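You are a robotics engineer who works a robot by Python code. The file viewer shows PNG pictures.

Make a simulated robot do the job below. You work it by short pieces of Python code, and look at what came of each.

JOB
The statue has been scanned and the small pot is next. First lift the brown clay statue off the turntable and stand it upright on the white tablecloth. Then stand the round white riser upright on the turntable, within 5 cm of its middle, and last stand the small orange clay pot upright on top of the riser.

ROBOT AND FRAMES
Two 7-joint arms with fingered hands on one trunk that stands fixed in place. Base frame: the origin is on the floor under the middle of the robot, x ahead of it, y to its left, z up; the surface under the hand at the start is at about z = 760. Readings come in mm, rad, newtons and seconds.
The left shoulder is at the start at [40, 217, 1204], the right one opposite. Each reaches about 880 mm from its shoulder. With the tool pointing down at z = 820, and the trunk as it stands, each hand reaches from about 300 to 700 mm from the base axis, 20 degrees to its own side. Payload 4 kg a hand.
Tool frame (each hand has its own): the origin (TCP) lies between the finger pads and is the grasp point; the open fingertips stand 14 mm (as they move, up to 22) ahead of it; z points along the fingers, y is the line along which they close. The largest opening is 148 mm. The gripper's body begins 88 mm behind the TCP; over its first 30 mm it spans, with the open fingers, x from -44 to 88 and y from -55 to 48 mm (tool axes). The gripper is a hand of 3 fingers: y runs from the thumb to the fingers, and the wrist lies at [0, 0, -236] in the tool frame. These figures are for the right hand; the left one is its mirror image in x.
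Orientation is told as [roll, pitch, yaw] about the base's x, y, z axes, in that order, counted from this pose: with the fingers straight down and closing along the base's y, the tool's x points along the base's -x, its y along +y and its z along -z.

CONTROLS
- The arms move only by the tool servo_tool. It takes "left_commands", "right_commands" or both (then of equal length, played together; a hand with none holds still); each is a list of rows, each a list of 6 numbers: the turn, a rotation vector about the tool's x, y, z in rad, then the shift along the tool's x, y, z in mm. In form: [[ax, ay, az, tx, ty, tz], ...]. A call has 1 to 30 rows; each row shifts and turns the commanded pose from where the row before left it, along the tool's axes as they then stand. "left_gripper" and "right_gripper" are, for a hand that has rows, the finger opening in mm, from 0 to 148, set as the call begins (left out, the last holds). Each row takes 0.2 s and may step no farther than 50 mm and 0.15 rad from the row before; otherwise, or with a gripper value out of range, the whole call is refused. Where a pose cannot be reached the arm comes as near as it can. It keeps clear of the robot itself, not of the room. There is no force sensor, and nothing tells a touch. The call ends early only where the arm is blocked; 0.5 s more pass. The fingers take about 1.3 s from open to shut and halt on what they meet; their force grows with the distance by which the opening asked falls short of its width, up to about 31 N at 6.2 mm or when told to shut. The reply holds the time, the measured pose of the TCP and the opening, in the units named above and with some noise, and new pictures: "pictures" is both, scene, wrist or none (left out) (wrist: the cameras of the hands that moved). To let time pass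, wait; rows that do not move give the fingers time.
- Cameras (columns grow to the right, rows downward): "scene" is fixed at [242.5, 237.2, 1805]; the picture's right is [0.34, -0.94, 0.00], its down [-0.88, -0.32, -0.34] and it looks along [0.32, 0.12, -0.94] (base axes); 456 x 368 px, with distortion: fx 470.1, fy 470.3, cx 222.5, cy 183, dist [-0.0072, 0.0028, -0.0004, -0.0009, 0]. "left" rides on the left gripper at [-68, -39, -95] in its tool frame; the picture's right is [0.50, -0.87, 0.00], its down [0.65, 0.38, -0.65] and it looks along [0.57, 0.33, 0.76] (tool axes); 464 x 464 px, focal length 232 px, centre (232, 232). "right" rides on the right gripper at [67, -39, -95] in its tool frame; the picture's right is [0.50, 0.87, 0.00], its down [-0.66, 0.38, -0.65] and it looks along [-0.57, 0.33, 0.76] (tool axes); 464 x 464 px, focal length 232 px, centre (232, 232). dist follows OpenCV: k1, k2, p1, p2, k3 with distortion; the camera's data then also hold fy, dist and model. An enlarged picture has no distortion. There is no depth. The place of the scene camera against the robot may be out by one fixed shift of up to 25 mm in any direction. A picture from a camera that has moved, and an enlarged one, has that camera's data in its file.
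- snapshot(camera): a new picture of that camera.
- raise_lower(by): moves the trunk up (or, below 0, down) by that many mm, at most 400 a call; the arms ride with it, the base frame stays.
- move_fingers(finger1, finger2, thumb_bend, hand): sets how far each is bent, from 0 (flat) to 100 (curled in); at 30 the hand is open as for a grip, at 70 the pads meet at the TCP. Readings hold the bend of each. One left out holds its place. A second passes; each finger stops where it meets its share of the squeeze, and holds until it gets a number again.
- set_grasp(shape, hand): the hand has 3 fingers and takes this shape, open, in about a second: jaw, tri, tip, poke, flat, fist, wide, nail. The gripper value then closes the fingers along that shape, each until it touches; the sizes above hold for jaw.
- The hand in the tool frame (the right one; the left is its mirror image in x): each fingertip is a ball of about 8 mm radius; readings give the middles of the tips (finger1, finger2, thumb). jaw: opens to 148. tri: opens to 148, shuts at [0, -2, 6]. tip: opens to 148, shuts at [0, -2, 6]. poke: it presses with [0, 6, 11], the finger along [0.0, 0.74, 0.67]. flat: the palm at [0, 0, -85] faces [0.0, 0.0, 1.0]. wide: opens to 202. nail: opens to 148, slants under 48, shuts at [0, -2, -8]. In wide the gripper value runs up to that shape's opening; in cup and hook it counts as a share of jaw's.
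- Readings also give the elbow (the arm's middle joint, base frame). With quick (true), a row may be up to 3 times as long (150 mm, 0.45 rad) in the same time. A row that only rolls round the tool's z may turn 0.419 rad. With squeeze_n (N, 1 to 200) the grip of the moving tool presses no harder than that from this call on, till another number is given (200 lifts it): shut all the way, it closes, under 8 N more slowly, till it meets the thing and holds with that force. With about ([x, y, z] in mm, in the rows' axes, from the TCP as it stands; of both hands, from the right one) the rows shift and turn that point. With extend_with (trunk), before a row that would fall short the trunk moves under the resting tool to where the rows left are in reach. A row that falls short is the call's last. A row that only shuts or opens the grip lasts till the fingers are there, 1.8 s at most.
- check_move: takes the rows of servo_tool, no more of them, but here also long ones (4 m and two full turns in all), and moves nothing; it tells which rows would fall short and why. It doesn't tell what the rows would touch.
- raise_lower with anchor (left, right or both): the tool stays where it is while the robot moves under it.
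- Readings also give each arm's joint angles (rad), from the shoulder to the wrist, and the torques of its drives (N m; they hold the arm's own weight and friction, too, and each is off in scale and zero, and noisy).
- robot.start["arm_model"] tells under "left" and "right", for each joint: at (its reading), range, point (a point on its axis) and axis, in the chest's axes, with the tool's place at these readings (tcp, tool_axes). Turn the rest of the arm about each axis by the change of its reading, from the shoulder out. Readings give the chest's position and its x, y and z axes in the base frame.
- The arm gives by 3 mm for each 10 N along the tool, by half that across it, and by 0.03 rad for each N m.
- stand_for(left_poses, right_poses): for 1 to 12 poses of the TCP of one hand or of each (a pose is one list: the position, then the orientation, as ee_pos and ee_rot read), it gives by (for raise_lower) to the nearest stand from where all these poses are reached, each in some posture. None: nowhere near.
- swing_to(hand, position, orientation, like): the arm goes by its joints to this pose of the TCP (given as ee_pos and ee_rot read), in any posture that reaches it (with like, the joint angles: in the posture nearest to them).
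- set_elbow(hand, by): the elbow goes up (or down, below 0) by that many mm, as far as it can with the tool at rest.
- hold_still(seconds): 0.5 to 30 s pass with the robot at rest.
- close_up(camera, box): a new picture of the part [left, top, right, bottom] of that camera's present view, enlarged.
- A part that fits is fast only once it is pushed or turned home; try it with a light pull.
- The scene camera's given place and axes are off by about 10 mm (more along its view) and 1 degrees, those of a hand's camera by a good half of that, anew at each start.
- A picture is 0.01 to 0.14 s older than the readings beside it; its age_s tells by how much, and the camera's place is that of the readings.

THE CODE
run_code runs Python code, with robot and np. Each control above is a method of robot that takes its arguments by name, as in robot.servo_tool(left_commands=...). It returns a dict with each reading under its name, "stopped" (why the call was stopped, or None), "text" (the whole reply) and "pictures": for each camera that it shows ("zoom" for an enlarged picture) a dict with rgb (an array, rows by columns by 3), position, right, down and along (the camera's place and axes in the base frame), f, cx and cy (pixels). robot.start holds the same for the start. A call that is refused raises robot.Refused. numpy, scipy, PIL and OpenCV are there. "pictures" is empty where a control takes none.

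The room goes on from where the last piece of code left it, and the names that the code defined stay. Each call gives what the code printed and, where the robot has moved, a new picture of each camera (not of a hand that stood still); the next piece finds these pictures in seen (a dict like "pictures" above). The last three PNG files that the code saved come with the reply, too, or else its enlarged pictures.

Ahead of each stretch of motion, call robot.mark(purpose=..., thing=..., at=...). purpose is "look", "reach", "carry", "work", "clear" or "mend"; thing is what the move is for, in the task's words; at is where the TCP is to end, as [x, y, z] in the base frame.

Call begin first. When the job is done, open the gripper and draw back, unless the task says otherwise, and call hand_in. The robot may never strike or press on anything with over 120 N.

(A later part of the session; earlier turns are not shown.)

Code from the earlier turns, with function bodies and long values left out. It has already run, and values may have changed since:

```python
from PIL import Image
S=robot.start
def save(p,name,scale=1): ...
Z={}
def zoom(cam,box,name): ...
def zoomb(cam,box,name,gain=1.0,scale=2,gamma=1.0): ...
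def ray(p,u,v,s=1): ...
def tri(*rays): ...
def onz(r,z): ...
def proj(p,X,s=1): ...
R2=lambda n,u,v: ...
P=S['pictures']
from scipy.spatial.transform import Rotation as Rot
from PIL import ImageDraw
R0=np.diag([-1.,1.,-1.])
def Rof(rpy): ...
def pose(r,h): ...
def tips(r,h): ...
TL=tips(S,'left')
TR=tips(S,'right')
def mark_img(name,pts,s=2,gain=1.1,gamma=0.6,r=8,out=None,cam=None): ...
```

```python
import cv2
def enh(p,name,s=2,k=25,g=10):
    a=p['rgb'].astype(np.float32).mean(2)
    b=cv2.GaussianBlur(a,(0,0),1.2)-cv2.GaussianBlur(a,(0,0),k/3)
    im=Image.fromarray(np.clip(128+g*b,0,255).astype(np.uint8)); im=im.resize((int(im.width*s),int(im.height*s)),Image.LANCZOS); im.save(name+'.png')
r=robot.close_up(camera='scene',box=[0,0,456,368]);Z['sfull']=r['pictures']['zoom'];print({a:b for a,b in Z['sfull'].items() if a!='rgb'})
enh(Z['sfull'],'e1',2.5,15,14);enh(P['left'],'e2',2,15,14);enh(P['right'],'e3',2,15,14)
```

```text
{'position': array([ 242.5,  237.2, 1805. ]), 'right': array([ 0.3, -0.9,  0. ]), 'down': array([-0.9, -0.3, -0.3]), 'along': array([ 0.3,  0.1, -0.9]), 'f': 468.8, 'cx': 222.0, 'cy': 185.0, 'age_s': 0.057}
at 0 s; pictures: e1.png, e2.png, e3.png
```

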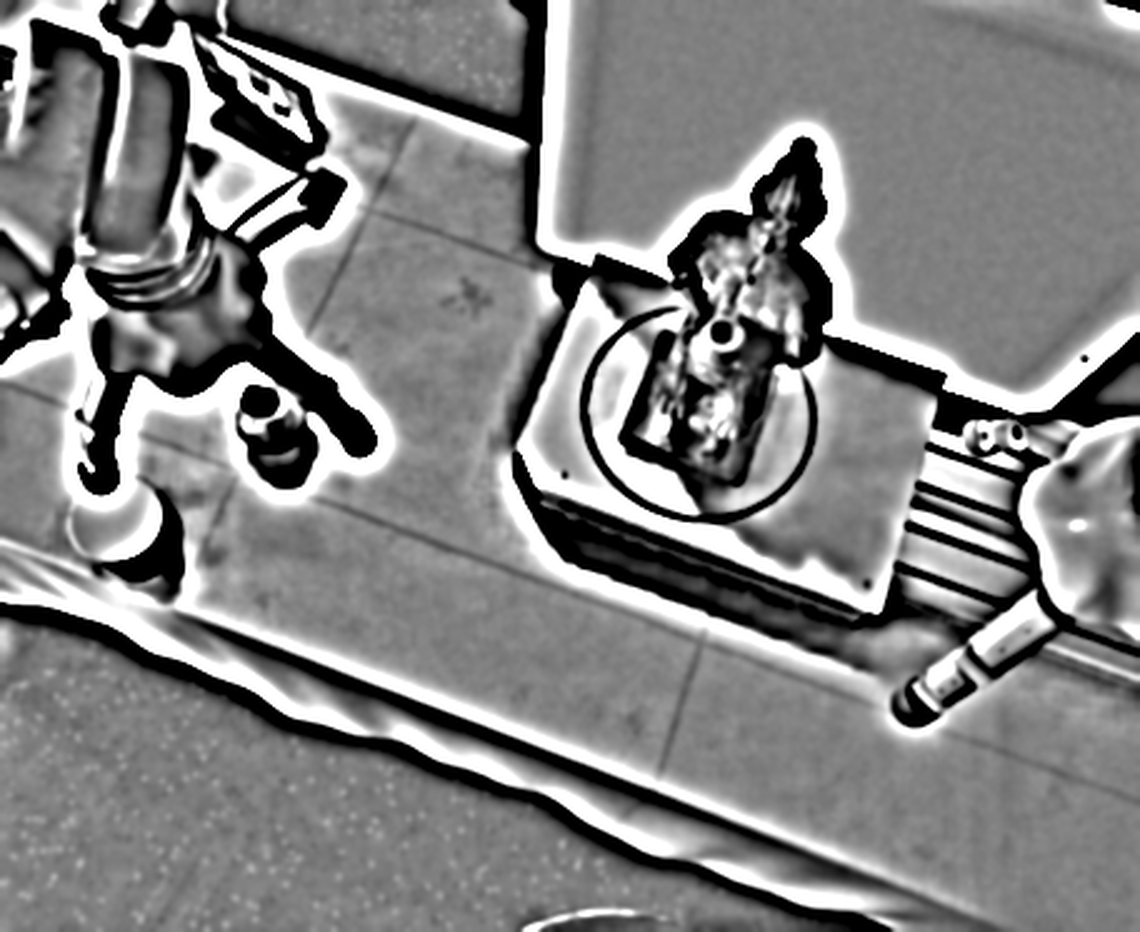

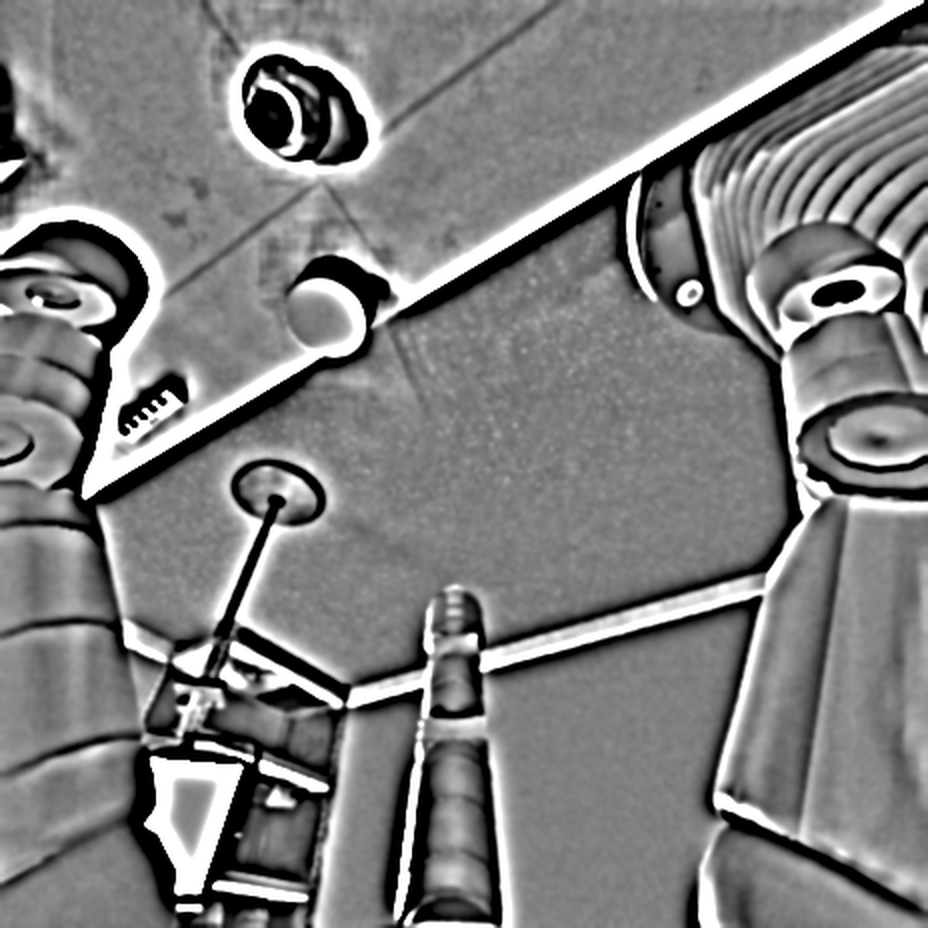

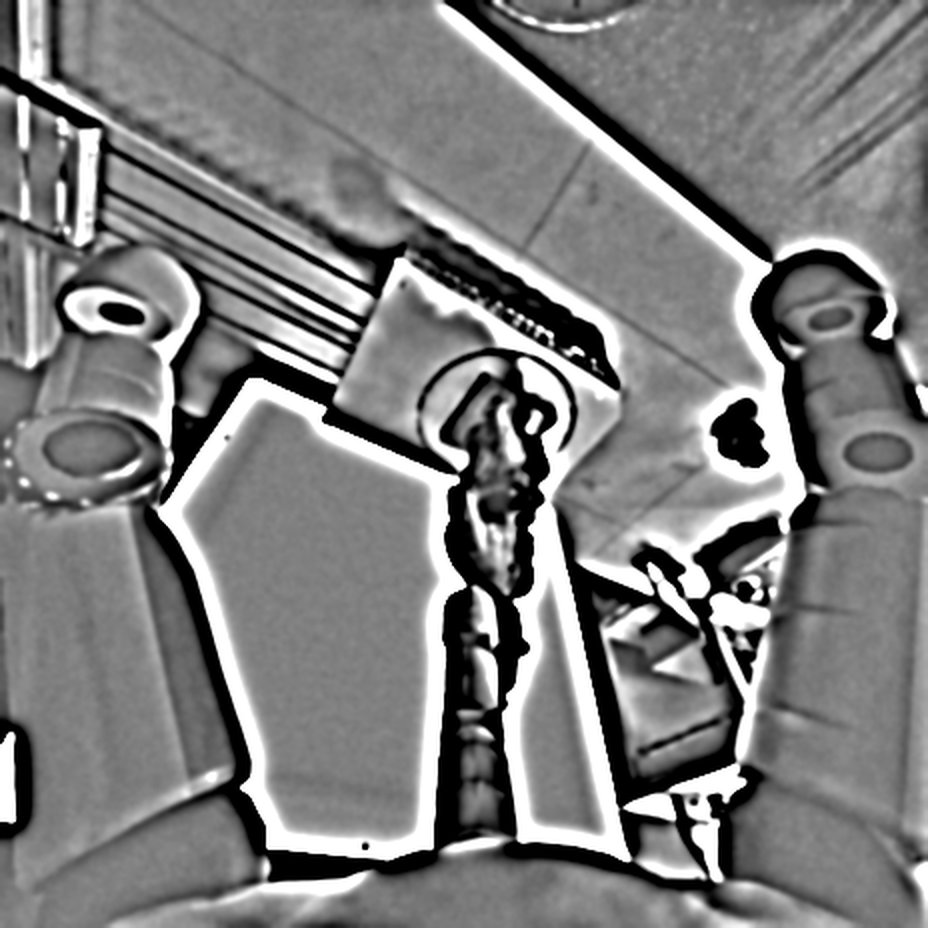

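```python
from scipy.optimize import least_squares
Z['L0']=P['left'];Z['R0']=P['right']
CAM={n:'scene' for n in ['zs1','zs2','a1','a2','b1','b2','d1','d2','sfull']}
CAM.update({n:'right' for n in ['zr1','a3','a4','c3','d3','R0']});CAM.update({n:'left' for n in ['a5','a6','L0']})
# obs: name -> list of (pic,u,v,scale,sigma px in shown picture)
OBS={
'plFRt':[('a2',583,590,2,4),('a3',394,235,2,4)],
'plFRb':[('a2',572,613,2,4),('a3',394,197,2,4)],
'plFLt':[('a2',222,463,2,5),('a3',727,418,2,5)],
'plBRt':[('a2',699,275,2,6),('a3',187,513,2,6)],
'jug':[('a2',532,155,2,3),('a3',567,875,2,3)],
'kneeR':[('a2',572,417,2,3),('a3',495,513,2,3)],
'kneeL':[('a2',392,360,2,3),('a3',668,603,2,4)],
'button':[('a1',451,526,2,4),('a4',510,303,2,4)],
'nose':[('a1',507,440,2,5),('a4',520,462,2,6)],
'hat':[('a1',636,100,2,5),('a4',470,825,2,8)],
'stud':[('a1',622,711,2,4),('a4',362,120,2,4)],
'pot':[('zs2',309,88,1,2),('a5',322,436,2,5),('d3',611,260,2,3)],
'riser':[('zs2',124,233,1,1.5),('a6',438,563,2,4)],
'sFL':[('d1',151,429,2,1.5),('c3',733,551,2,1.5),('d3',100,52,2,2)],
'sFR':[('d1',687,621,2,1.5),('c3',253,282,2,1.5)],
'sBR':[('d1',785,270,2,1.5),('c3',94,603,2,1.5)],
'cBR':[('d1',824,253,2,2),('c3',53,613,2,2)],
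'rail':[('d1',826,686,2,2),('c3',74,161,2,2)],
'white':[('d2',595,379,2,3),('d3',265,615,2,4)],
'mag':[('d2',357,214,2,3),('d3',377,722,2,4)],
'bs1':[('d2',97,35,2,2),('d3',453,789,2,2)],
'bs2':[('d2',174,62,2,2),('d3',418,775,2,2)],
'K1':[('sfull',238,474,2.5,3),('L0',323,181,2,2)],
'K2':[('sfull',703,638,2.5,2),('c3',543,203,2,2)],
'K3':[('sfull',369,210,2.5,2),('d3',187,488,2,3)],
'ps':[('sfull',1084,358,2.5,1.5),('R0',227,438,2,1.2)],
}
KNOWN=[('b1',152,465,2,10,TL[1]),('b1',785,378,2,10,TL[2]),('b2',458,643,2,10,TR[0]),('b2',592,110,2,10,TR[1]),
 ('L0',455,612,2,10,TL[1]),('L0',80,275,2,25,TL[0]),('L0',822,275,2,25,TL[2]),('R0',470,610,2,10,TR[1]),('R0',130,295,2,25,TR[2]),('R0',822,298,2,25,TR[0])]
PLANES=[(['K1','K2','K3'],760,6),(['sFL','sFR','sBR'],None,0)]
cams=['scene','left','right']
def corr(p,d):
    B=np.stack([p['right'],p['down'],p['along']],1)
    U,_,Vt=np.linalg.svd(B);B=U@Vt
    B2=B@Rot.from_rotvec(d[:3]).as_matrix()
    q=dict(p);q['position']=np.array(p['position'],float)+B@d[3:6];q['right'],q['down'],q['along']=B2.T
    return q
DEL={c:np.zeros(6) for c in cams}
PT={}
def BA(verbose=True):
    global DEL,PT
    names=list(OBS)
    X0=[tri(*[ray(corr(Z[o[0]],DEL[CAM[o[0]]]),o[1],o[2],o[3]) for o in OBS[n]])[0] for n in names]
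    x0=np.concatenate([DEL[c] for c in cams]+X0)
    def res(x,lab=None):
        D={c:x[6*i:6*i+6] for i,c in enumerate(cams)}
        C={n:corr(Z[n],D[CAM[n]]) for n in CAM}
        X=dict(zip(names,x[18:].reshape(-1,3)))
        out=[]
        for n in names:
            for (pic,u,v,s,sg) in OBS[n]:
                c=C[pic]
                sg2=np.hypot(sg,(0.002*c['f']*s if CAM[pic]!='scene' else 0))
                e=(proj(c,X[n],s)-[u,v])/sg2; out+=list(e)
                if lab is not None: lab.append((n,pic,e))
        for (pic,u,v,s,sg,Xk) in KNOWN:
            e=(proj(C[pic],Xk,s)-[u,v])/sg; out+=list(e)
            if lab is not None: lab.append(('known',pic,e))
        for ns,z,sg in PLANES:
            zz=np.array([X[n][2] for n in ns]); out+=list((zz-zz.mean())/1.0)
            if z is not None: out.append((zz.mean()-z)/sg)
        out+=list(D['scene'][:3]/0.015)+list(D['scene'][3:]/18)
        for c in('left','right'): out+=list(D[c][:3]/0.009)+list(D[c][3:]/5)
        return np.array(out)
    r=least_squares(res,x0,loss='soft_l1',x_scale='jac')
    DEL={c:r.x[6*i:6*i+6] for i,c in enumerate(cams)}
    PT=dict(zip(names,r.x[18:].reshape(-1,3)))
    lab=[];res(r.x,lab)
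    if verbose:
        for c in cams: print(c,np.degrees(DEL[c][:3]).round(2).tolist(),DEL[c][3:])
        for n in names: print(n,PT[n])
        print('cost',r.cost,[(a,b,e.round(1).tolist()) for a,b,e in lab if np.abs(e).max()>1.5])
BA()
def C(n): return corr(Z[n],DEL[CAM[n]])
```

```text
scene [0.31, 1.84, -0.86] [ 8.5 17.4 14.5]
left [-0.02, 0.07, 0.11] [ 4.8 -1.1  8.5]
right [0.01, 0.75, -0.14] [-3.1 -1.5 -0.2]
plFRt [611.9 162.3 858.7]
plFRb [610.6 162.1 842.2]
plFLt [613.2 270.5 857.4]
plBRt [717.3 159.4 858.7]
jug [ 647.   218.4 1024.3]
kneeR [616.2 185.6 955.2]
kneeL [614.6 233.9 956.8]
button [ 669.4  216.8 1069.9]
nose [ 664.3  212.4 1116.4]
hat [ 699.   212.5 1182.5]
stud [ 657.3  168.7 1041.4]
pot [540.4 575.1 829.4]
riser [401.4 651.8 813.5]
sFL [567.4 306.2 838.2]
sFR [567.9  33.2 838.1]
sBR [764.2  33.8 838.1]
cBR [781.8  17.  836.6]
rail [585.3 -56.8 767.3]
white [832.2 679.1 789. ]
mag [852.2 782.6 814. ]
bs1 [911.1 933.9 784.4]
bs2 [910.4 899.3 784.6]
K1 [489.5 593.5 758.8]
K2 [493.4 143.6 758.9]
K3 [792.2 593.5 758.8]
ps [794.2 -70.9 915.2]
cost 13.27676531762161 [('known', 'b1', [-1.7, -0.0])]
at 0 s; pictures: none, as the robot has not moved
```

```python
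def RC(n,u,v,s=2): return ray(C(n),u,v,s)
def fitc(pts):
    pts=np.array(pts);A=np.c_[2*pts[:,:2],np.ones(len(pts))];c=np.linalg.lstsq(A,(pts[:,:2]**2).sum(1),rcond=None)[0]
    r=np.sqrt(c[2]+c[0]**2+c[1]**2);return c[:2],round(r,1),np.abs(np.linalg.norm(pts[:,:2]-c[:2],axis=1)-r).max().round(1)
print('turntable',fitc([onz(RC('a2',u,v),838.5) for u,v in[(116,385),(150,240),(300,105),(400,80),(798,425),(765,275),(720,620),(480,713),(270,660),(165,550)]]))
print('turntable R',fitc([onz(RC('a3',u,v),838.5) for u,v in[(87,400),(140,250),(300,130),(460,100),(680,160),(805,380),(760,530),(160,585),(260,655)]]))
print('edge',[onz(RC('sfull',u,v,2.5),759) for u,v in[(200,612),(660,783),(950,893)]],[onz(RC('L0',u,v),759) for u,v in[(100,490),(500,250),(900,15)]],[onz(RC('R0',u,v),759) for u,v in[(455,0),(770,260)]])
print('riser top',fitc([onz(RC('a6',u,v),813.5) for u,v in[(195,520),(230,405),(390,332),(580,400),(682,600),(620,745),(480,795),(280,715)]]))
print('riser bot',fitc([onz(RC('a6',u,v),759) for u,v in[(340,265),(400,223),(470,212),(560,230),(640,277),(700,350),(730,440)]]))
print('riser top s',fitc([onz(RC('b1',u,v),813.5) for u,v in[(76,580),(100,510),(215,465),(280,495),(307,560),(270,650),(185,680),(110,655)]]))
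print('pot rim',fitc([onz(RC('a5',u,v),829.4) for u,v in[(205,280),(285,250),(390,290),(472,460),(440,575),(360,622),(250,570),(170,430)]]))
for z in(780,790,800):print('pot belly',z,fitc([onz(RC('a5',u,v),z) for u,v in[(163,330),(210,195),(340,128),(480,180),(580,300),(623,460),(570,620),(440,680),(320,640)]]))
# finger pins, right hand, tool frame
p,R=pose(S,'right');c=C('R0');print('cam in tool',R.T@(c['position']-p))
for u,v in[(92,447),(121,314),(130,245),(198,300),(170,440),(130,505),(248,770),(265,850)]:
    o,d=RC('R0',u,v);o=R.T@(o-p);d=R.T@d
    print((u,v),[o+d*(x-o[0])/d[0] for x in(0,11)])
zoomb('right',[0,0,160,260],'f1',1.2,2,0.55)
```

```text
turntable (array([667.1, 214.5]), np.float64(101.6), np.float64(1.3))
turntable R (array([667.4, 214.8]), np.float64(101.2), np.float64(0.6))
edge [array([359.5, 568. , 759. ]), array([363.6, 139.6, 759. ]), array([ 364.3, -115.4,  759. ])] [array([ 354.8, 1137.3,  759. ]), array([355.9, 481.3, 759. ]), array([353.3, 141.2, 759. ])] [array([349.1, -29.6, 759. ]), array([349.2, 403.7, 759. ])]
riser top (array([399.4, 652.9]), np.float64(40.4), np.float64(0.7))
riser bot (array([400.6, 650.3]), np.float64(39.7), np.float64(0.3))
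riser top s (array([401.4, 652. ]), np.float64(40.2), np.float64(1.6))
pot rim (array([540. , 575.8]), np.float64(20.8), np.float64(0.6))
pot belly 780 (array([541.1, 579.5]), np.float64(34.4), np.float64(0.5))
pot belly 790 (array([540.2, 576.6]), np.float64(33.7), np.float64(0.5))
pot belly 800 (array([539.2, 573.7]), np.float64(32.9), np.float64(0.5))
cam in tool [ 66.7 -42.5 -93.4]
(92, 447) [array([  0. , -68.8, -37.6]), array([ 11. , -64.4, -46.8])]
(121, 314) [array([  0. , -81.8,  -3.4]), array([ 11. , -75.3, -18.3])]
(130, 245) [array([  0. , -93. ,  22.8]), array([ 11. , -84.6,   3.6])]
(198, 300) [array([  0. , -74.2,  13.7]), array([ 11., -69.,  -4.])]
(170, 440) [array([  0. , -60.7, -30.7]), array([ 11. , -57.7, -41. ])]
(130, 505) [array([  0. , -59.7, -45.5]), array([ 11. , -56.8, -53.4])]
(248, 770) [array([  0. , -32.6, -75.5]), array([ 11. , -34.2, -78.4])]
(265, 850) [array([  0. , -28.4, -82.4]), array([ 11. , -30.7, -84.2])]
f1 {'f': 413.5, 'cx': 414.0, 'cy': 414.0, 'rgb': (464, 464, 3)}
at 0 s; pictures: f1.png
```

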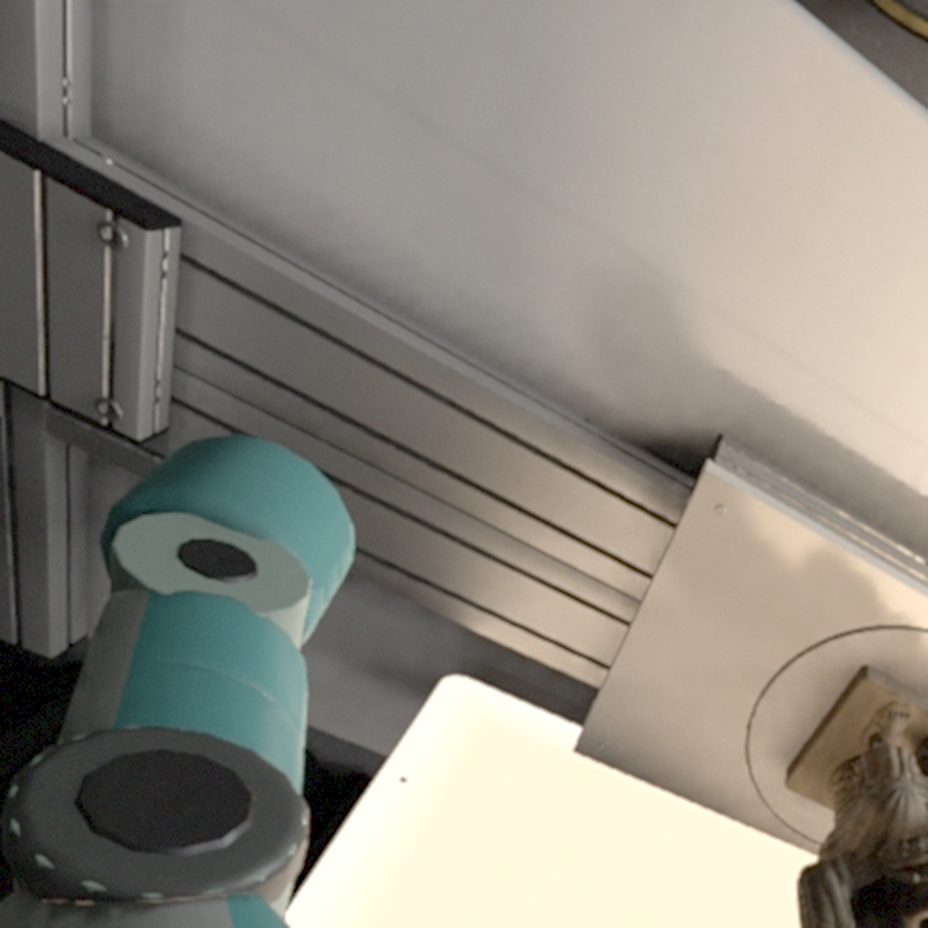

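```python
AM=S['arm_model']
def FK(h,q,chest=None):
    m=AM[h];R=np.eye(3);t=np.zeros(3);pts=[]
    for a,pt,q0,qi in zip(m['axis'],m['point'],m['at'],q):
        a=np.array(a)/np.linalg.norm(a);pt=np.array(pt)
        pts.append(R@pt+t)
        Ri=Rot.from_rotvec(a*(qi-q0)).as_matrix()
        t=R@(pt-Ri@pt)+t;R=R@Ri
    c=np.array(S['chest position'] if chest is None else chest);A=np.array(S['chest axes']).T
    return c+A@(R@np.array(m['tcp'])+t),A@R@np.array(m['tool_axes']).T,np.array([c+A@x for x in pts])
print(FK('left',S['left_joint angles']))
def ori(yaw,tilt=0,az=0):
    # yaw about z, then fingers leaned by tilt (deg) toward azimuth az
    a=np.radians(az);ax=np.array([np.sin(a),-np.cos(a),0])
    return Rot.from_rotvec(ax*np.radians(tilt)).as_matrix()@Rot.from_euler('z',yaw,degrees=True).as_matrix()@R0
def rpy(R): return Rot.from_matrix(R@R0.T).as_euler('xyz')
def rows_between(poses):
    out=[]
    for (p0,Ra),(p1,Rb) in zip(poses[:-1],poses[1:]):
        out.append([float(x) for x in np.r_[Rot.from_matrix(Ra.T@Rb).as_rotvec(),Ra.T@(p1-p0)]])
    return out
print(ori(0,10,0)[:,2])
pl,Rl=pose(S,'left')
for yaw in(-90,-30,0,30,90):
  for tilt in(5,10,15):
    r=robot.check_move(left_commands=rows_between([(pl,Rl),(np.array([620,250,1170.]),ori(yaw,tilt)),(np.array([683,212,1118.]),ori(yaw,tilt))]))
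    print(yaw,tilt,r['text'][:400])
print(r.keys())
```

```text
(array([ 429.4,  479.3, 1160.2]), array([[-1.,  0.,  0.],
       [ 0.,  1.,  0.],
       [-0.,  0., -1.]]), array([[  40.3,  145.9, 1204.1],
       [  40.3,  216.1, 1204. ],
       [  64.7,  300. , 1270.1],
       [ 150.9,  491.3, 1419.3],
       [ 243.8,  503.1, 1424.2],
       [ 429.1,  479. , 1395.9],
       [ 429.1,  479.1, 1340.9]]))
[ 0.2  0.  -1. ]
-90 5 left hand would fall short: row 1, 2 (row 1: joint 2, 7 at its end (1 is at the shoulder); short by 46.0 mm and 0.244 rad; another posture of the arm reaches the last pose; with extend_with the robot looks for a place from which the rows are in reach)
left fingertips at the last pose, as now bent (base frame): [[722.0, 140.0, 1117.0], [722.0, 282.0, 1117.0], [600.0, 211.0, 1106.0]]
-90 10 left hand would fall short: row 1, 2 (row 1: joint 2, 7 at its end (1 is at the shoulder); short by 25.0 mm and 0.14 rad; another posture of the arm reaches the last pose; with extend_with the robot looks for a place from which the rows are in reach)
left fingertips at the last pose, as now bent (base frame): [[722.0, 140.0, 1120.0], [723.0, 282.0, 1120.0], [601.0, 211.0, 1099.0]]
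-90 15 left hand would fall short: row 2 (row 2: joint 2, 7 at its end (1 is at the shoulder); short by 91.0 mm and 0.0 rad; another posture of the arm reaches the last pose; with extend_with the robot looks for a place from which the rows are in reach)
left fingertips at the last pose, as now bent (base frame): [[722.0, 140.0, 1124.0], [722.0, 282.0, 1124.0], [603.0, 211.0, 1092.0]]
-30 5 left hand would fall short: row 1, 2 (row 1: joint 1, 2 at its end (1 is at the shoulder); short by 32.0 mm and 0.052 rad; another posture of the arm reaches the last pose; with extend_with the robot looks for a place from which the rows are in reach)
left fingertips at the last pose, as now bent (base frame): [[763.0, 210.0, 1120.0], [641.0, 282.0, 1110.0], [640.0, 140.0, 1109.0]]
-30 10 left hand would fall short: row 1, 2 (row 1: joint 1, 2 at its end (1 is at the shoulder); short by 11.0 mm and 0.017 rad; another posture of the arm reaches the last pose; with extend_with the robot looks for a place from which the rows are in reach)
left fingertips at the last pose, as now bent (base frame): [[763.0, 210.0, 1128.0], [642.0, 282.0, 1106.0], [641.0, 140.0, 1106.0]]
-30 15 left hand would fall short: row 2 (row 2: joint 1, 2 at its end (1 is at the shoulder); short by 77.0 mm and 0.0 rad; another posture of the arm reaches the last pose; with extend_with the robot looks for a place from which the rows are in reach)
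left fingertips at the last pose, as now bent (base frame): [[762.0, 210.0, 1135.0], [643.0, 282.0, 1103.0], [643.0, 140.0, 1103.0]]
0 5 left hand would fall short: row 1, 2 (row 1: joint 1, 2 at its end (1 is at the shoulder); short by 33.0 mm and 0.017 rad; another posture of the arm reaches the last pose; with extend_with the robot looks for a place from which the rows are in reach)
left fingertips at the last pose, as now bent (base frame): [[752.0, 251.0, 1119.0], [611.0, 252.0, 1107.0], [681.0, 129.0, 1113.0]]
0 10 left hand would fall short: row 1, 2 (row 1: joint 1, 2 at its end (1 is at the shoulder); short by 11.0 mm and 0.0 rad; another posture of the arm reaches the last pose; with extend_with the robot looks for a place from which the rows are in reach)
left fingertips at the last pose, as now bent (base frame): [[752.0, 251.0, 1126.0], [612.0, 252.0, 1101.0], [682.0, 129.0, 1113.0]]
0 15 left hand would fall short: row 2 (row 2: joint 1, 2 at its end (1 is at the shoulder); short by 77.0 mm and 0.0 rad; another posture of the arm reaches the last pose; with extend_with the robot looks for a place from which the rows are in reach)
left fingertips at the last pose, as now bent (base frame): [[751.0, 251.0, 1132.0], [614.0, 252.0, 1095.0], [682.0, 129.0, 1113.0]]
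30 5 left hand would fall short: row 1, 2 (row 1: joint 1, 2 at its end (1 is at the shoulder); short by 33.0 mm and 0.052 rad; another posture of the arm reaches the last pose; with extend_with the robot looks for a place from which the rows are in reach)
left fingertips at the last pose, as now bent (base frame): [[722.0, 282.0, 1117.0], [600.0, 211.0, 1106.0], [722.0, 140.0, 1117.0]]
30 10 left hand would fall short: row 1, 2 (row 1: joint 1, 2 at its end (1 is at the shoulder); short by 11.0 mm and 0.017 rad; another posture of the arm reaches the last pose; with extend_with the robot looks for a place from which the rows are in reach)
left fingertips at the last pose, as now bent (base frame): [[722.0, 282.0, 1120.0], [601.0, 211.0, 1099.0], [722.0, 140.0, 1120.0]]
30 15 left hand would fall short: row 2 (row 2: joint 1, 2 at its end (1 is at the shoulder); short by 77.0 mm and 0.0 rad; another posture of the arm reaches the last pose; with extend_with the robot looks for a place from which the rows are in reach)
left fingertips at the last pose, as now bent (base frame): [[722.0, 282.0, 1124.0], [603.0, 211.0, 1092.0], [722.0, 140.0, 1124.0]]
90 5 left hand would fall short: row 1, 2 (row 1: joint 1, 2 at its end (1 is at the shoulder); short by 33.0 mm and 0.175 rad; another posture of the arm reaches the last pose; with extend_with the robot looks for a place from which the rows are in reach)
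left fingertips at the last pose, as now bent (base frame): [[641.0, 282.0, 1110.0], [640.0, 140.0, 1109.0], [763.0, 210.0, 1120.0]]
90 10 left hand would fall short: row 1, 2 (row 1: joint 1, 2 at its end (1 is at the shoulder); short by 11.0 mm and 0.052 rad; another posture of the arm reaches the last pose; with extend_with the robot looks for a place from which the rows are in reach)
left fingertips at the last pose, as now bent (base frame): [[642.0, 282.0, 1106.0], [641.0, 140.0, 1106.0], [763.0, 210.0, 1128.0]]
90 15 left hand would fall short: row 2 (row 2: joint 1, 2 at its end (1 is at the shoulder); short by 77.0 mm and 0.0 rad; another posture of the arm reaches the last pose; with extend_with the robot looks for a place from which the rows are in reach)
left fingertips at the last pose, as now bent (base frame): [[643.0, 282.0, 1103.0], [643.0, 140.0, 1103.0], [762.0, 210.0, 1135.0]]
dict_keys(['stopped', 'text', 'left hand would fall short', 'left fingertips at the last pose, as now bent (base frame)', 'pictures'])
at 0 s; pictures: scene
```

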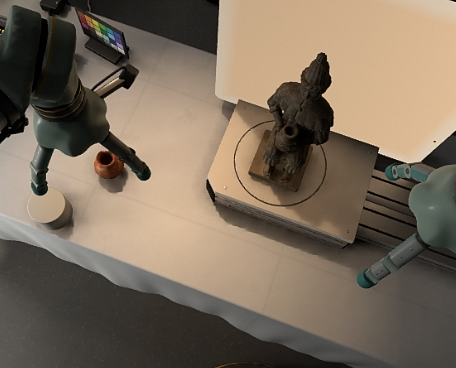

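```python
np.set_printoptions(precision=2,suppress=True,linewidth=160)
def IK(h,p,R,q0,chest=None,w=0.3,elbow=None):
    rg=np.array(AM[h]['range'])
    def f(q):
        a,B,pts=FK(h,q,chest)
        e=np.r_[(a-p),300*Rot.from_matrix(B.T@R).as_rotvec(),w*(q-q0)]
        if elbow is not None: e=np.r_[e,0.01*(pts[3][2]-elbow)]
        return e
    r=least_squares(f,np.clip(q0,rg[:,0]+.03,rg[:,1]-.03),bounds=(rg[:,0]+.02,rg[:,1]-.02))
    return r.x,np.linalg.norm(r.fun[:6])
q0=np.array(S['left_joint angles'])
def jpath(qa,qb,h='left',n=9,chest=None):
    return [FK(h,qa+(qb-qa)*t,chest) for t in np.linspace(0,1,n)]
rng=np.random.default_rng(0)
for yaw in(-90,-30,30,90):
    sols=[]
    for i in range(12):
        g=np.array([rng.uniform(.8,2.2),rng.uniform(0,.8),rng.uniform(-2,2),1,rng.uniform(-2.5,2.5),rng.choice([-1.8,1.8]),rng.uniform(-2.5,2.5)])
        q,e=IK('left',np.array([683,212,1118.]),ori(yaw,12),g)
        if e<1: sols.append(q)
    sols.sort(key=lambda q:np.abs(q-q0).sum())
    print(yaw)
    for q in sols[:5]: print('  ',q,FK('left',q)[2][3].round(0))
```

```text
-90
   [ 1.79  0.36 -1.51  0.86 -2.26  1.98  2.98] [ 384.  317. 1282.]
   [ 1.46 -0.13  0.32  0.86  1.47  2.84  1.69] [ 405.  179. 1193.]
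   [ 1.57 -0.29  0.87  0.86  1.24  2.43  1.82] [ 397.  133. 1225.]
   [ 1.84 -0.37  1.66  0.86 -1.05 -1.89  0.13] [ 379.  111. 1296.]
   [ 2.01 -0.32  2.15  0.86 -1.59 -1.61  0.07] [ 369.  125. 1339.]
-30
   [ 1.64  0.32 -1.07  0.86 -2.81  2.28 -2.47] [ 394.  306. 1241.]
   [ 1.5  -0.21  0.55  0.86  1.37  2.66  2.79] [ 402.  157. 1203.]
   [ 1.95 -0.35  1.98  0.86 -1.41 -1.7   1.12] [ 372.  118. 1325.]
   [ 1.6  -0.31  0.96  0.86  1.2   2.36  2.89] [ 395.  127. 1232.]
   [ 1.65 -0.34  1.1   0.86 -0.37 -2.26  1.42] [ 392.  120. 1244.]
30
   [ 1.79  0.36 -1.53  0.86 -2.24  1.97 -1.2 ] [ 383.  317. 1283.]
   [ 1.76  0.36 -1.44  0.86 -2.34  2.03 -1.23] [ 385.  317. 1275.]
   [ 1.66  0.33 -1.14  0.86 -2.71  2.23 -1.38] [ 392.  309. 1248.]
   [ 1.89 -0.37  1.79  0.86  0.8   1.81 -2.09] [ 376.  112. 1308.]
   [ 1.46  0.12 -0.33  0.86  1.67 -2.84 -2.72] [ 405.  249. 1193.]
90
   [ 1.77  0.36 -1.46  0.86 -2.32  2.02 -0.18] [ 385.  317. 1277.]
   [ 1.63  0.32 -1.05  0.86 -2.84  2.3  -0.39] [ 394.  305. 1239.]
   [ 2.11 -0.22  2.55  0.86  0.27  1.43 -0.7 ] [ 362.  153. 1368.]
   [ 1.52  0.22 -0.65  0.86  2.84  2.59 -0.72] [ 401.  279. 1209.]
   [ 1.52  0.22 -0.65  0.86  2.84  2.59 -0.72] [ 401.  279. 1209.]
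at 0 s; pictures: none, as the robot has not moved
```

```python
from scipy.spatial.transform import Slerp
CMD={h:pose(S,h) for h in('left','right')}
def path(start,wps,step=40,astep=0.11,blend=30,ease=3,n=None,endstep=None):
    """eased rows through waypoints [(p,R),..] with rounded corners"""
    ps=[start]+[(np.array(p,float),R) for p,R in wps]
    L=[max(np.linalg.norm(b[0]-a[0]),Rot.from_matrix(a[1].T@b[1]).magnitude()*step/astep,1e-3) for a,b in zip(ps[:-1],ps[1:])]
    s=np.r_[0,np.cumsum(L)];sl=Slerp(s,Rot.from_matrix([x[1] for x in ps]));Pp=np.array([x[0] for x in ps])
    def at(t):
        w=min(blend,t,s[-1]-t);tt=np.clip(t+np.linspace(-w,w,11),0,s[-1])
        return np.array([np.interp(tt,s,Pp[:,i]).mean() for i in range(3)]),sl(tt).mean().as_matrix()
    for N in range(1,60):
        k=np.arange(N);w=np.minimum(1,np.minimum((k+1)/ease,(N-k)/(endstep or ease)))
        if (n and N==n) or (not n and s[-1]/w.sum()*w.max()<=step):break
    t=np.cumsum(w)/w.sum()*s[-1];t[-1]=s[-1]
    return [start]+[at(min(x,s[-1])) for x in t]
LAST=S
def show(r):
    for h in('left','right'):
        print(h,r[h+'_ee_pos'],r[h+'_ee_rot'],'open',r[h+'_opening'],'cmd err',(np.array(r[h+'_ee_pos'])-CMD[h][0]).round(1),np.degrees(Rot.from_matrix(pose(r,h)[1]@CMD[h][1].T).as_rotvec()).round(2))
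    print('q',r['left_joint angles'],'tq',r['left_joint torques'],'elbow',r['left_elbow'],'bend',r['left_bend'],'chest',r['chest position'],'stopped',r['stopped'],'t',r['time'])
def go(h,poses,grip=None,**kw):
    global LAST
    a={h+'_commands':rows_between(poses)}
    if grip is not None:a[h+'_gripper']=grip
    r=robot.servo_tool(**a,**kw);CMD[h]=poses[-1];LAST=r;show(r);return r
ps=path(CMD['right'],[([385,-250,1241],ori(0))],step=45)
print(len(ps),robot.check_move(right_commands=rows_between(ps))['text'])
```

```text
10 every row is in reach
right fingertips at the last pose, as now bent (base frame): [[312.0, -210.0, 1236.0], [454.0, -210.0, 1236.0], [383.0, -333.0, 1236.0]]
at 0 s; pictures: scene
```

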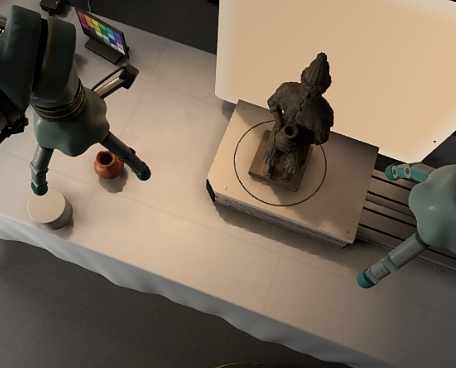

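```python
robot.mark(purpose="clear",thing="right hand out of the way of the statue's place on the tablecloth",at=[385,-250,1241])
r=go('right',ps)
print(r['right_elbow'],r['right_joint angles'])
```

```text
left [432.3, 480.8, 1157.7] [-0.001, 0.001, 0.001] open 147.7 cmd err [-1.4 -1.  -0.1] [-0.    0.06 -0.06]
right [381.6, -249.9, 1242.4] [-0.001, 0.003, 0.0] open 147.9 cmd err [-3.4  0.1  1.4] [-0.06  0.17  0.  ]
q [-0.354, 2.267, 0.236, 1.536, -1.428, 1.703, -1.965] tq [11.2, 11.29, 4.99, -2.99, 0.12, -0.03, -0.03] elbow [150.7, 491.8, 1420.8] bend [30.0, 30.0, 30.0] chest [4.5, 0.9, 1202.5] stopped None t 3.1
[239.7, -472.7, 1373.2] [2.272, 0.852, -1.597, 1.868, -1.899, 2.436, 1.747]
at 3 s; pictures: scene, right
```

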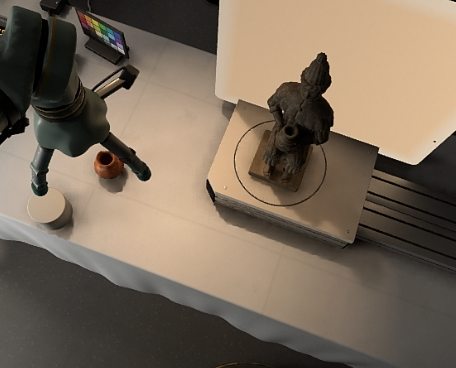

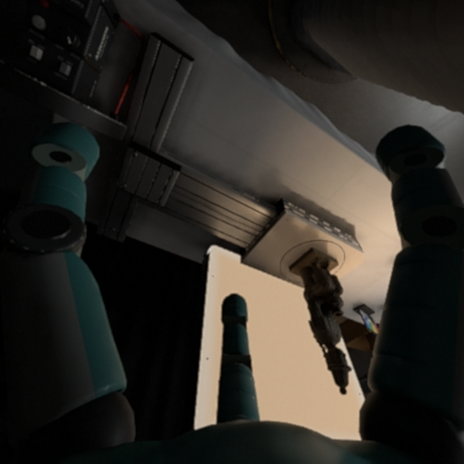

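```python
Z['R1']=seen['right'];CAM['R1']='right'
zoomb('right',[296,322,374,400],'g1',1.3,2,0.55);CAM['g1']='right'
zoomb('right',[240,195,380,335],'g2',1.2,2,0.6);CAM['g2']='right'
zoomb('right',[285,280,363,358],'g3',1.3,2,0.55);CAM['g3']='right'
for n in['hat','nose','button','stud','jug']:print(n,proj(C('g1'),PT[n],2),proj(C('g3'),PT[n],2))
for n in['sFL','sFR','sBR','cBR','plFRt','plFRb','plBRt','kneeR','jug']:print(n,proj(C('g2'),PT[n],2))
print(proj(C('R1'),PT['ps'],1))
```

```text
g1 {'f': 1378.3, 'cx': -380.7, 'cy': -535.4, 'rgb': (464, 464, 3)}
g2 {'f': 767.9, 'cx': -26.5, 'cy': 122.6, 'rgb': (464, 464, 3)}
g3 {'f': 1378.3, 'cx': -315.3, 'cy': -285.5, 'rgb': (464, 464, 3)}
hat [552.58 828.86] [ 683.38 1328.66]
nose [563.72 376.32] [694.52 876.12]
button [475.25 154.26] [606.05 654.06]
stud [305.97 -60.09] [436.77 439.71]
jug [484.95 -95.99] [615.75 403.81]
sFL [762.46 394.38]
sFR [307.02 162.75]
sBR [ 46.44 444.1 ]
cBR [ -2.67 451.44]
plFRt [479.78 375.42]
plFRb [471.54 347.39]
plBRt [321.43 507.14]
kneeR [581.2  573.95]
jug [641.61 788.52]
[211.98 275.98]
at 3 s; pictures: g1.png, g2.png, g3.png
```

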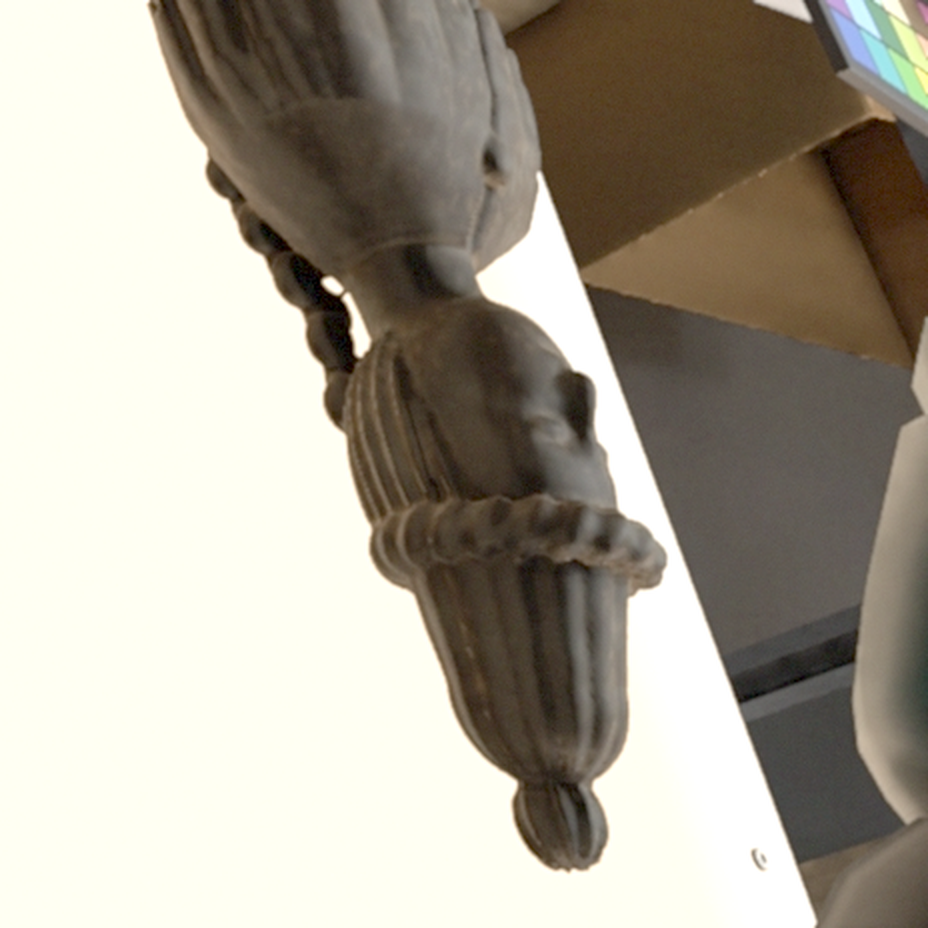

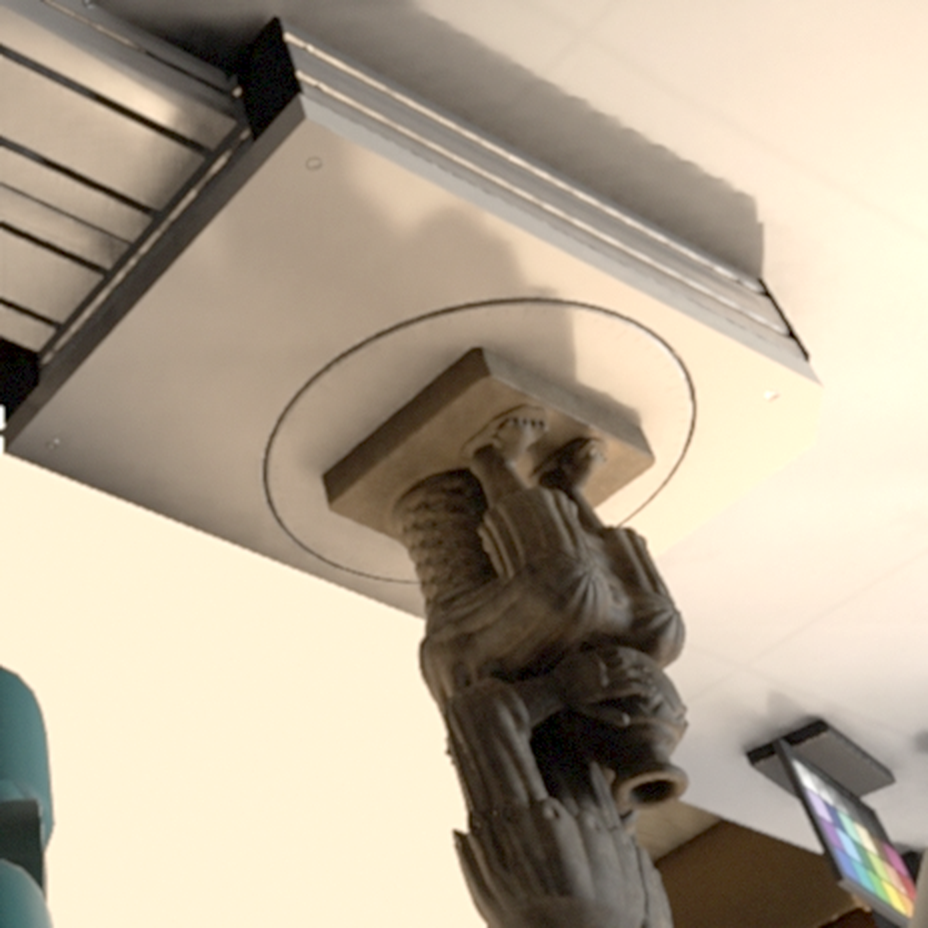

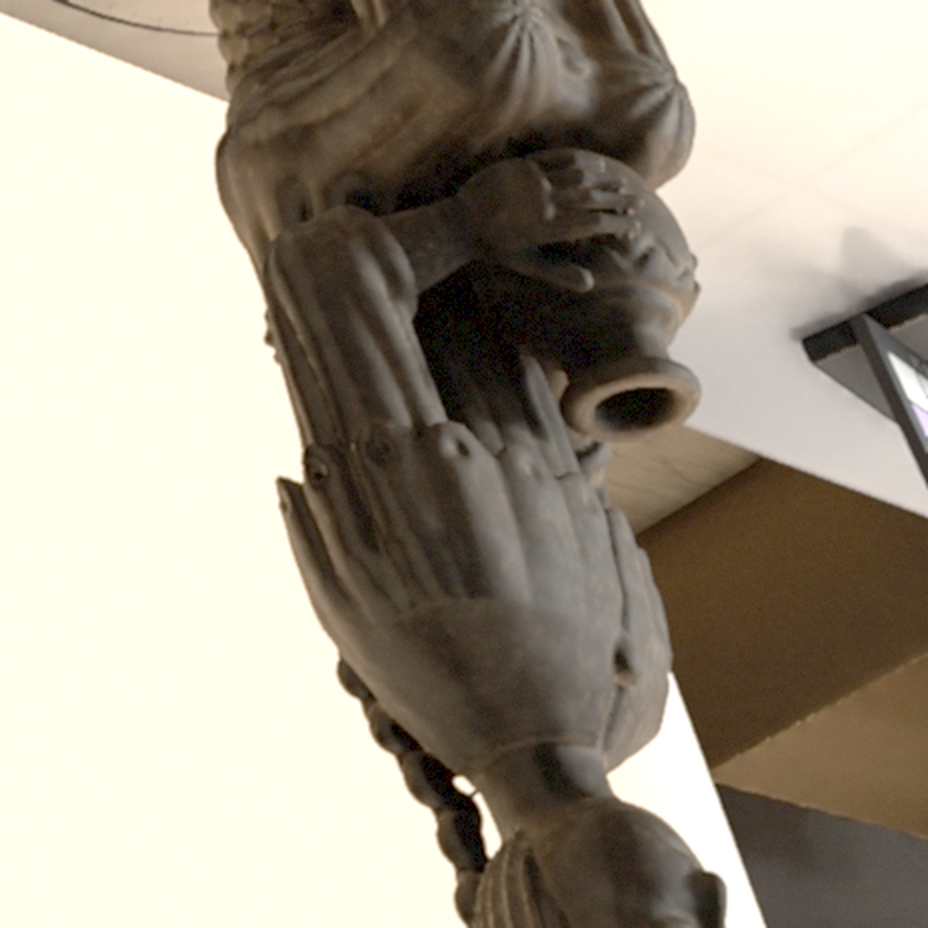

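```python
for n,o in {'sFL':('g2',770,395,2,2),'sFR':('g2',313,163,2,2),'sBR':('g2',54,443,2,2),'cBR':('g2',4,451,2,2),'plFRt':('g2',488,376,2,4),'plFRb':('g2',479,348,2,4),'plBRt':('g2',330,508,2,4),'kneeR':('g2',591,575,2,3),'jug':('g3',632,402,2,3),'stud':('g3',458,447,2,4),'button':('g1',494,160,2,5),'nose':('g1',585,378,2,6),'hat':('g1',562,828,2,5),'K2':('g2',578,38,2,3),'K3':('g3',800,188,2,5),'rail':('g2',90,2,2,3),'plFLt':('g2',654,461,2,4)}.items(): OBS[n].append(o)
BA()
def rect(n,center,W=70,H=90,k=5,gain=1.3,gamma=0.55,horizontal=False):
    c=C(n);center=np.array(center,float);d=center-c['position'];d/=np.linalg.norm(d)
    ex=np.cross(d,[0,0,1]);ex/=np.linalg.norm(ex);ez=np.array([0,0,1.])
    a,b=np.meshgrid(np.arange(-W*k,W*k)/k,np.arange(H*k,-H*k,-1)/k)
    uv=proj(c,center+a[...,None]*ex+b[...,None]*ez).astype(np.float32)
    im=cv2.remap(np.clip((c['rgb']/255.)**gamma*gain*255,0,255).astype(np.uint8),uv[...,0],uv[...,1],cv2.INTER_CUBIC)
    im=Image.fromarray(im);dr=ImageDraw.Draw(im)
    for z in range(int(np.ceil((center[2]-H)/10)*10),int(center[2]+H),10):
        y=(center[2]+H-z)*k;dr.line([0,y,2*W*k,y],fill=(0,120,255));dr.text((2,y),str(z),fill=(255,0,0))
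    for x in range(-W//10*10,W,10):
        dr.line([(x+W)*k,0,(x+W)*k,2*H*k],fill=(255,0,0) if x==0 else(0,120,255));dr.text(((x+W)*k+2,2),str(x),fill=(255,0,0))
    print(n,'ex',ex,'d',d);return im
rect('g1',[685,213,1125]).save('h1.png');rect('a1',[685,213,1125],gain=1.1,gamma=.6).save('h2.png');rect('a4',[685,213,1125],gain=1.1,gamma=.6).save('h3.png')
```

```text
scene [0.24, 1.87, -0.5] [ 8.81 16.7  15.96]
left [0.04, 0.01, 0.2] [ 5.03 -1.1   7.27]
right [0.18, 0.45, 0.18] [-0.34 -0.78 -0.62]
plFRt [609.26 161.37 861.69]
plFRb [608.03 161.2  845.1 ]
plFLt [612.25 269.21 860.24]
plBRt [713.75 157.84 861.81]
jug [ 645.    216.98 1025.87]
kneeR [613.7  184.5  957.99]
kneeL [612.78 232.61 958.89]
button [ 666.87  215.05 1072.1 ]
nose [ 661.87  210.73 1117.93]
hat [ 697.98  210.49 1182.31]
stud [ 654.02  167.35 1044.47]
pot [541.63 574.04 830.09]
riser [403.08 650.5  815.61]
sFL [566.28 304.91 840.64]
sFR [564.97  33.28 840.62]
sBR [759.96  32.62 840.49]
cBR [777.52  15.76 838.78]
rail [582.55 -57.12 766.79]
white [834.01 676.26 788.26]
mag [855.08 779.78 812.81]
bs1 [915.52 931.54 782.15]
bs2 [914.45 896.76 782.56]
K1 [490.74 592.23 760.54]
K2 [491.95 143.71 760.63]
K3 [791.65 590.19 760.56]
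ps [789.42 -71.76 917.19]
cost 16.092180919677894 [('plFLt', 'a2', [0.5, -1.5]), ('hat', 'a4', [-1.9, 0.3]), ('known', 'b1', [-2.1, 0.2])]
g1 ex [ 0.81 -0.59  0.  ] d [ 0.56  0.76 -0.32]
a1 ex [-0.03 -1.    0.  ] d [ 0.56 -0.02 -0.83]
a4 ex [ 0.58 -0.81  0.  ] d [ 0.71  0.51 -0.49]
at 3 s; pictures: h1.png, h2.png, h3.png
```

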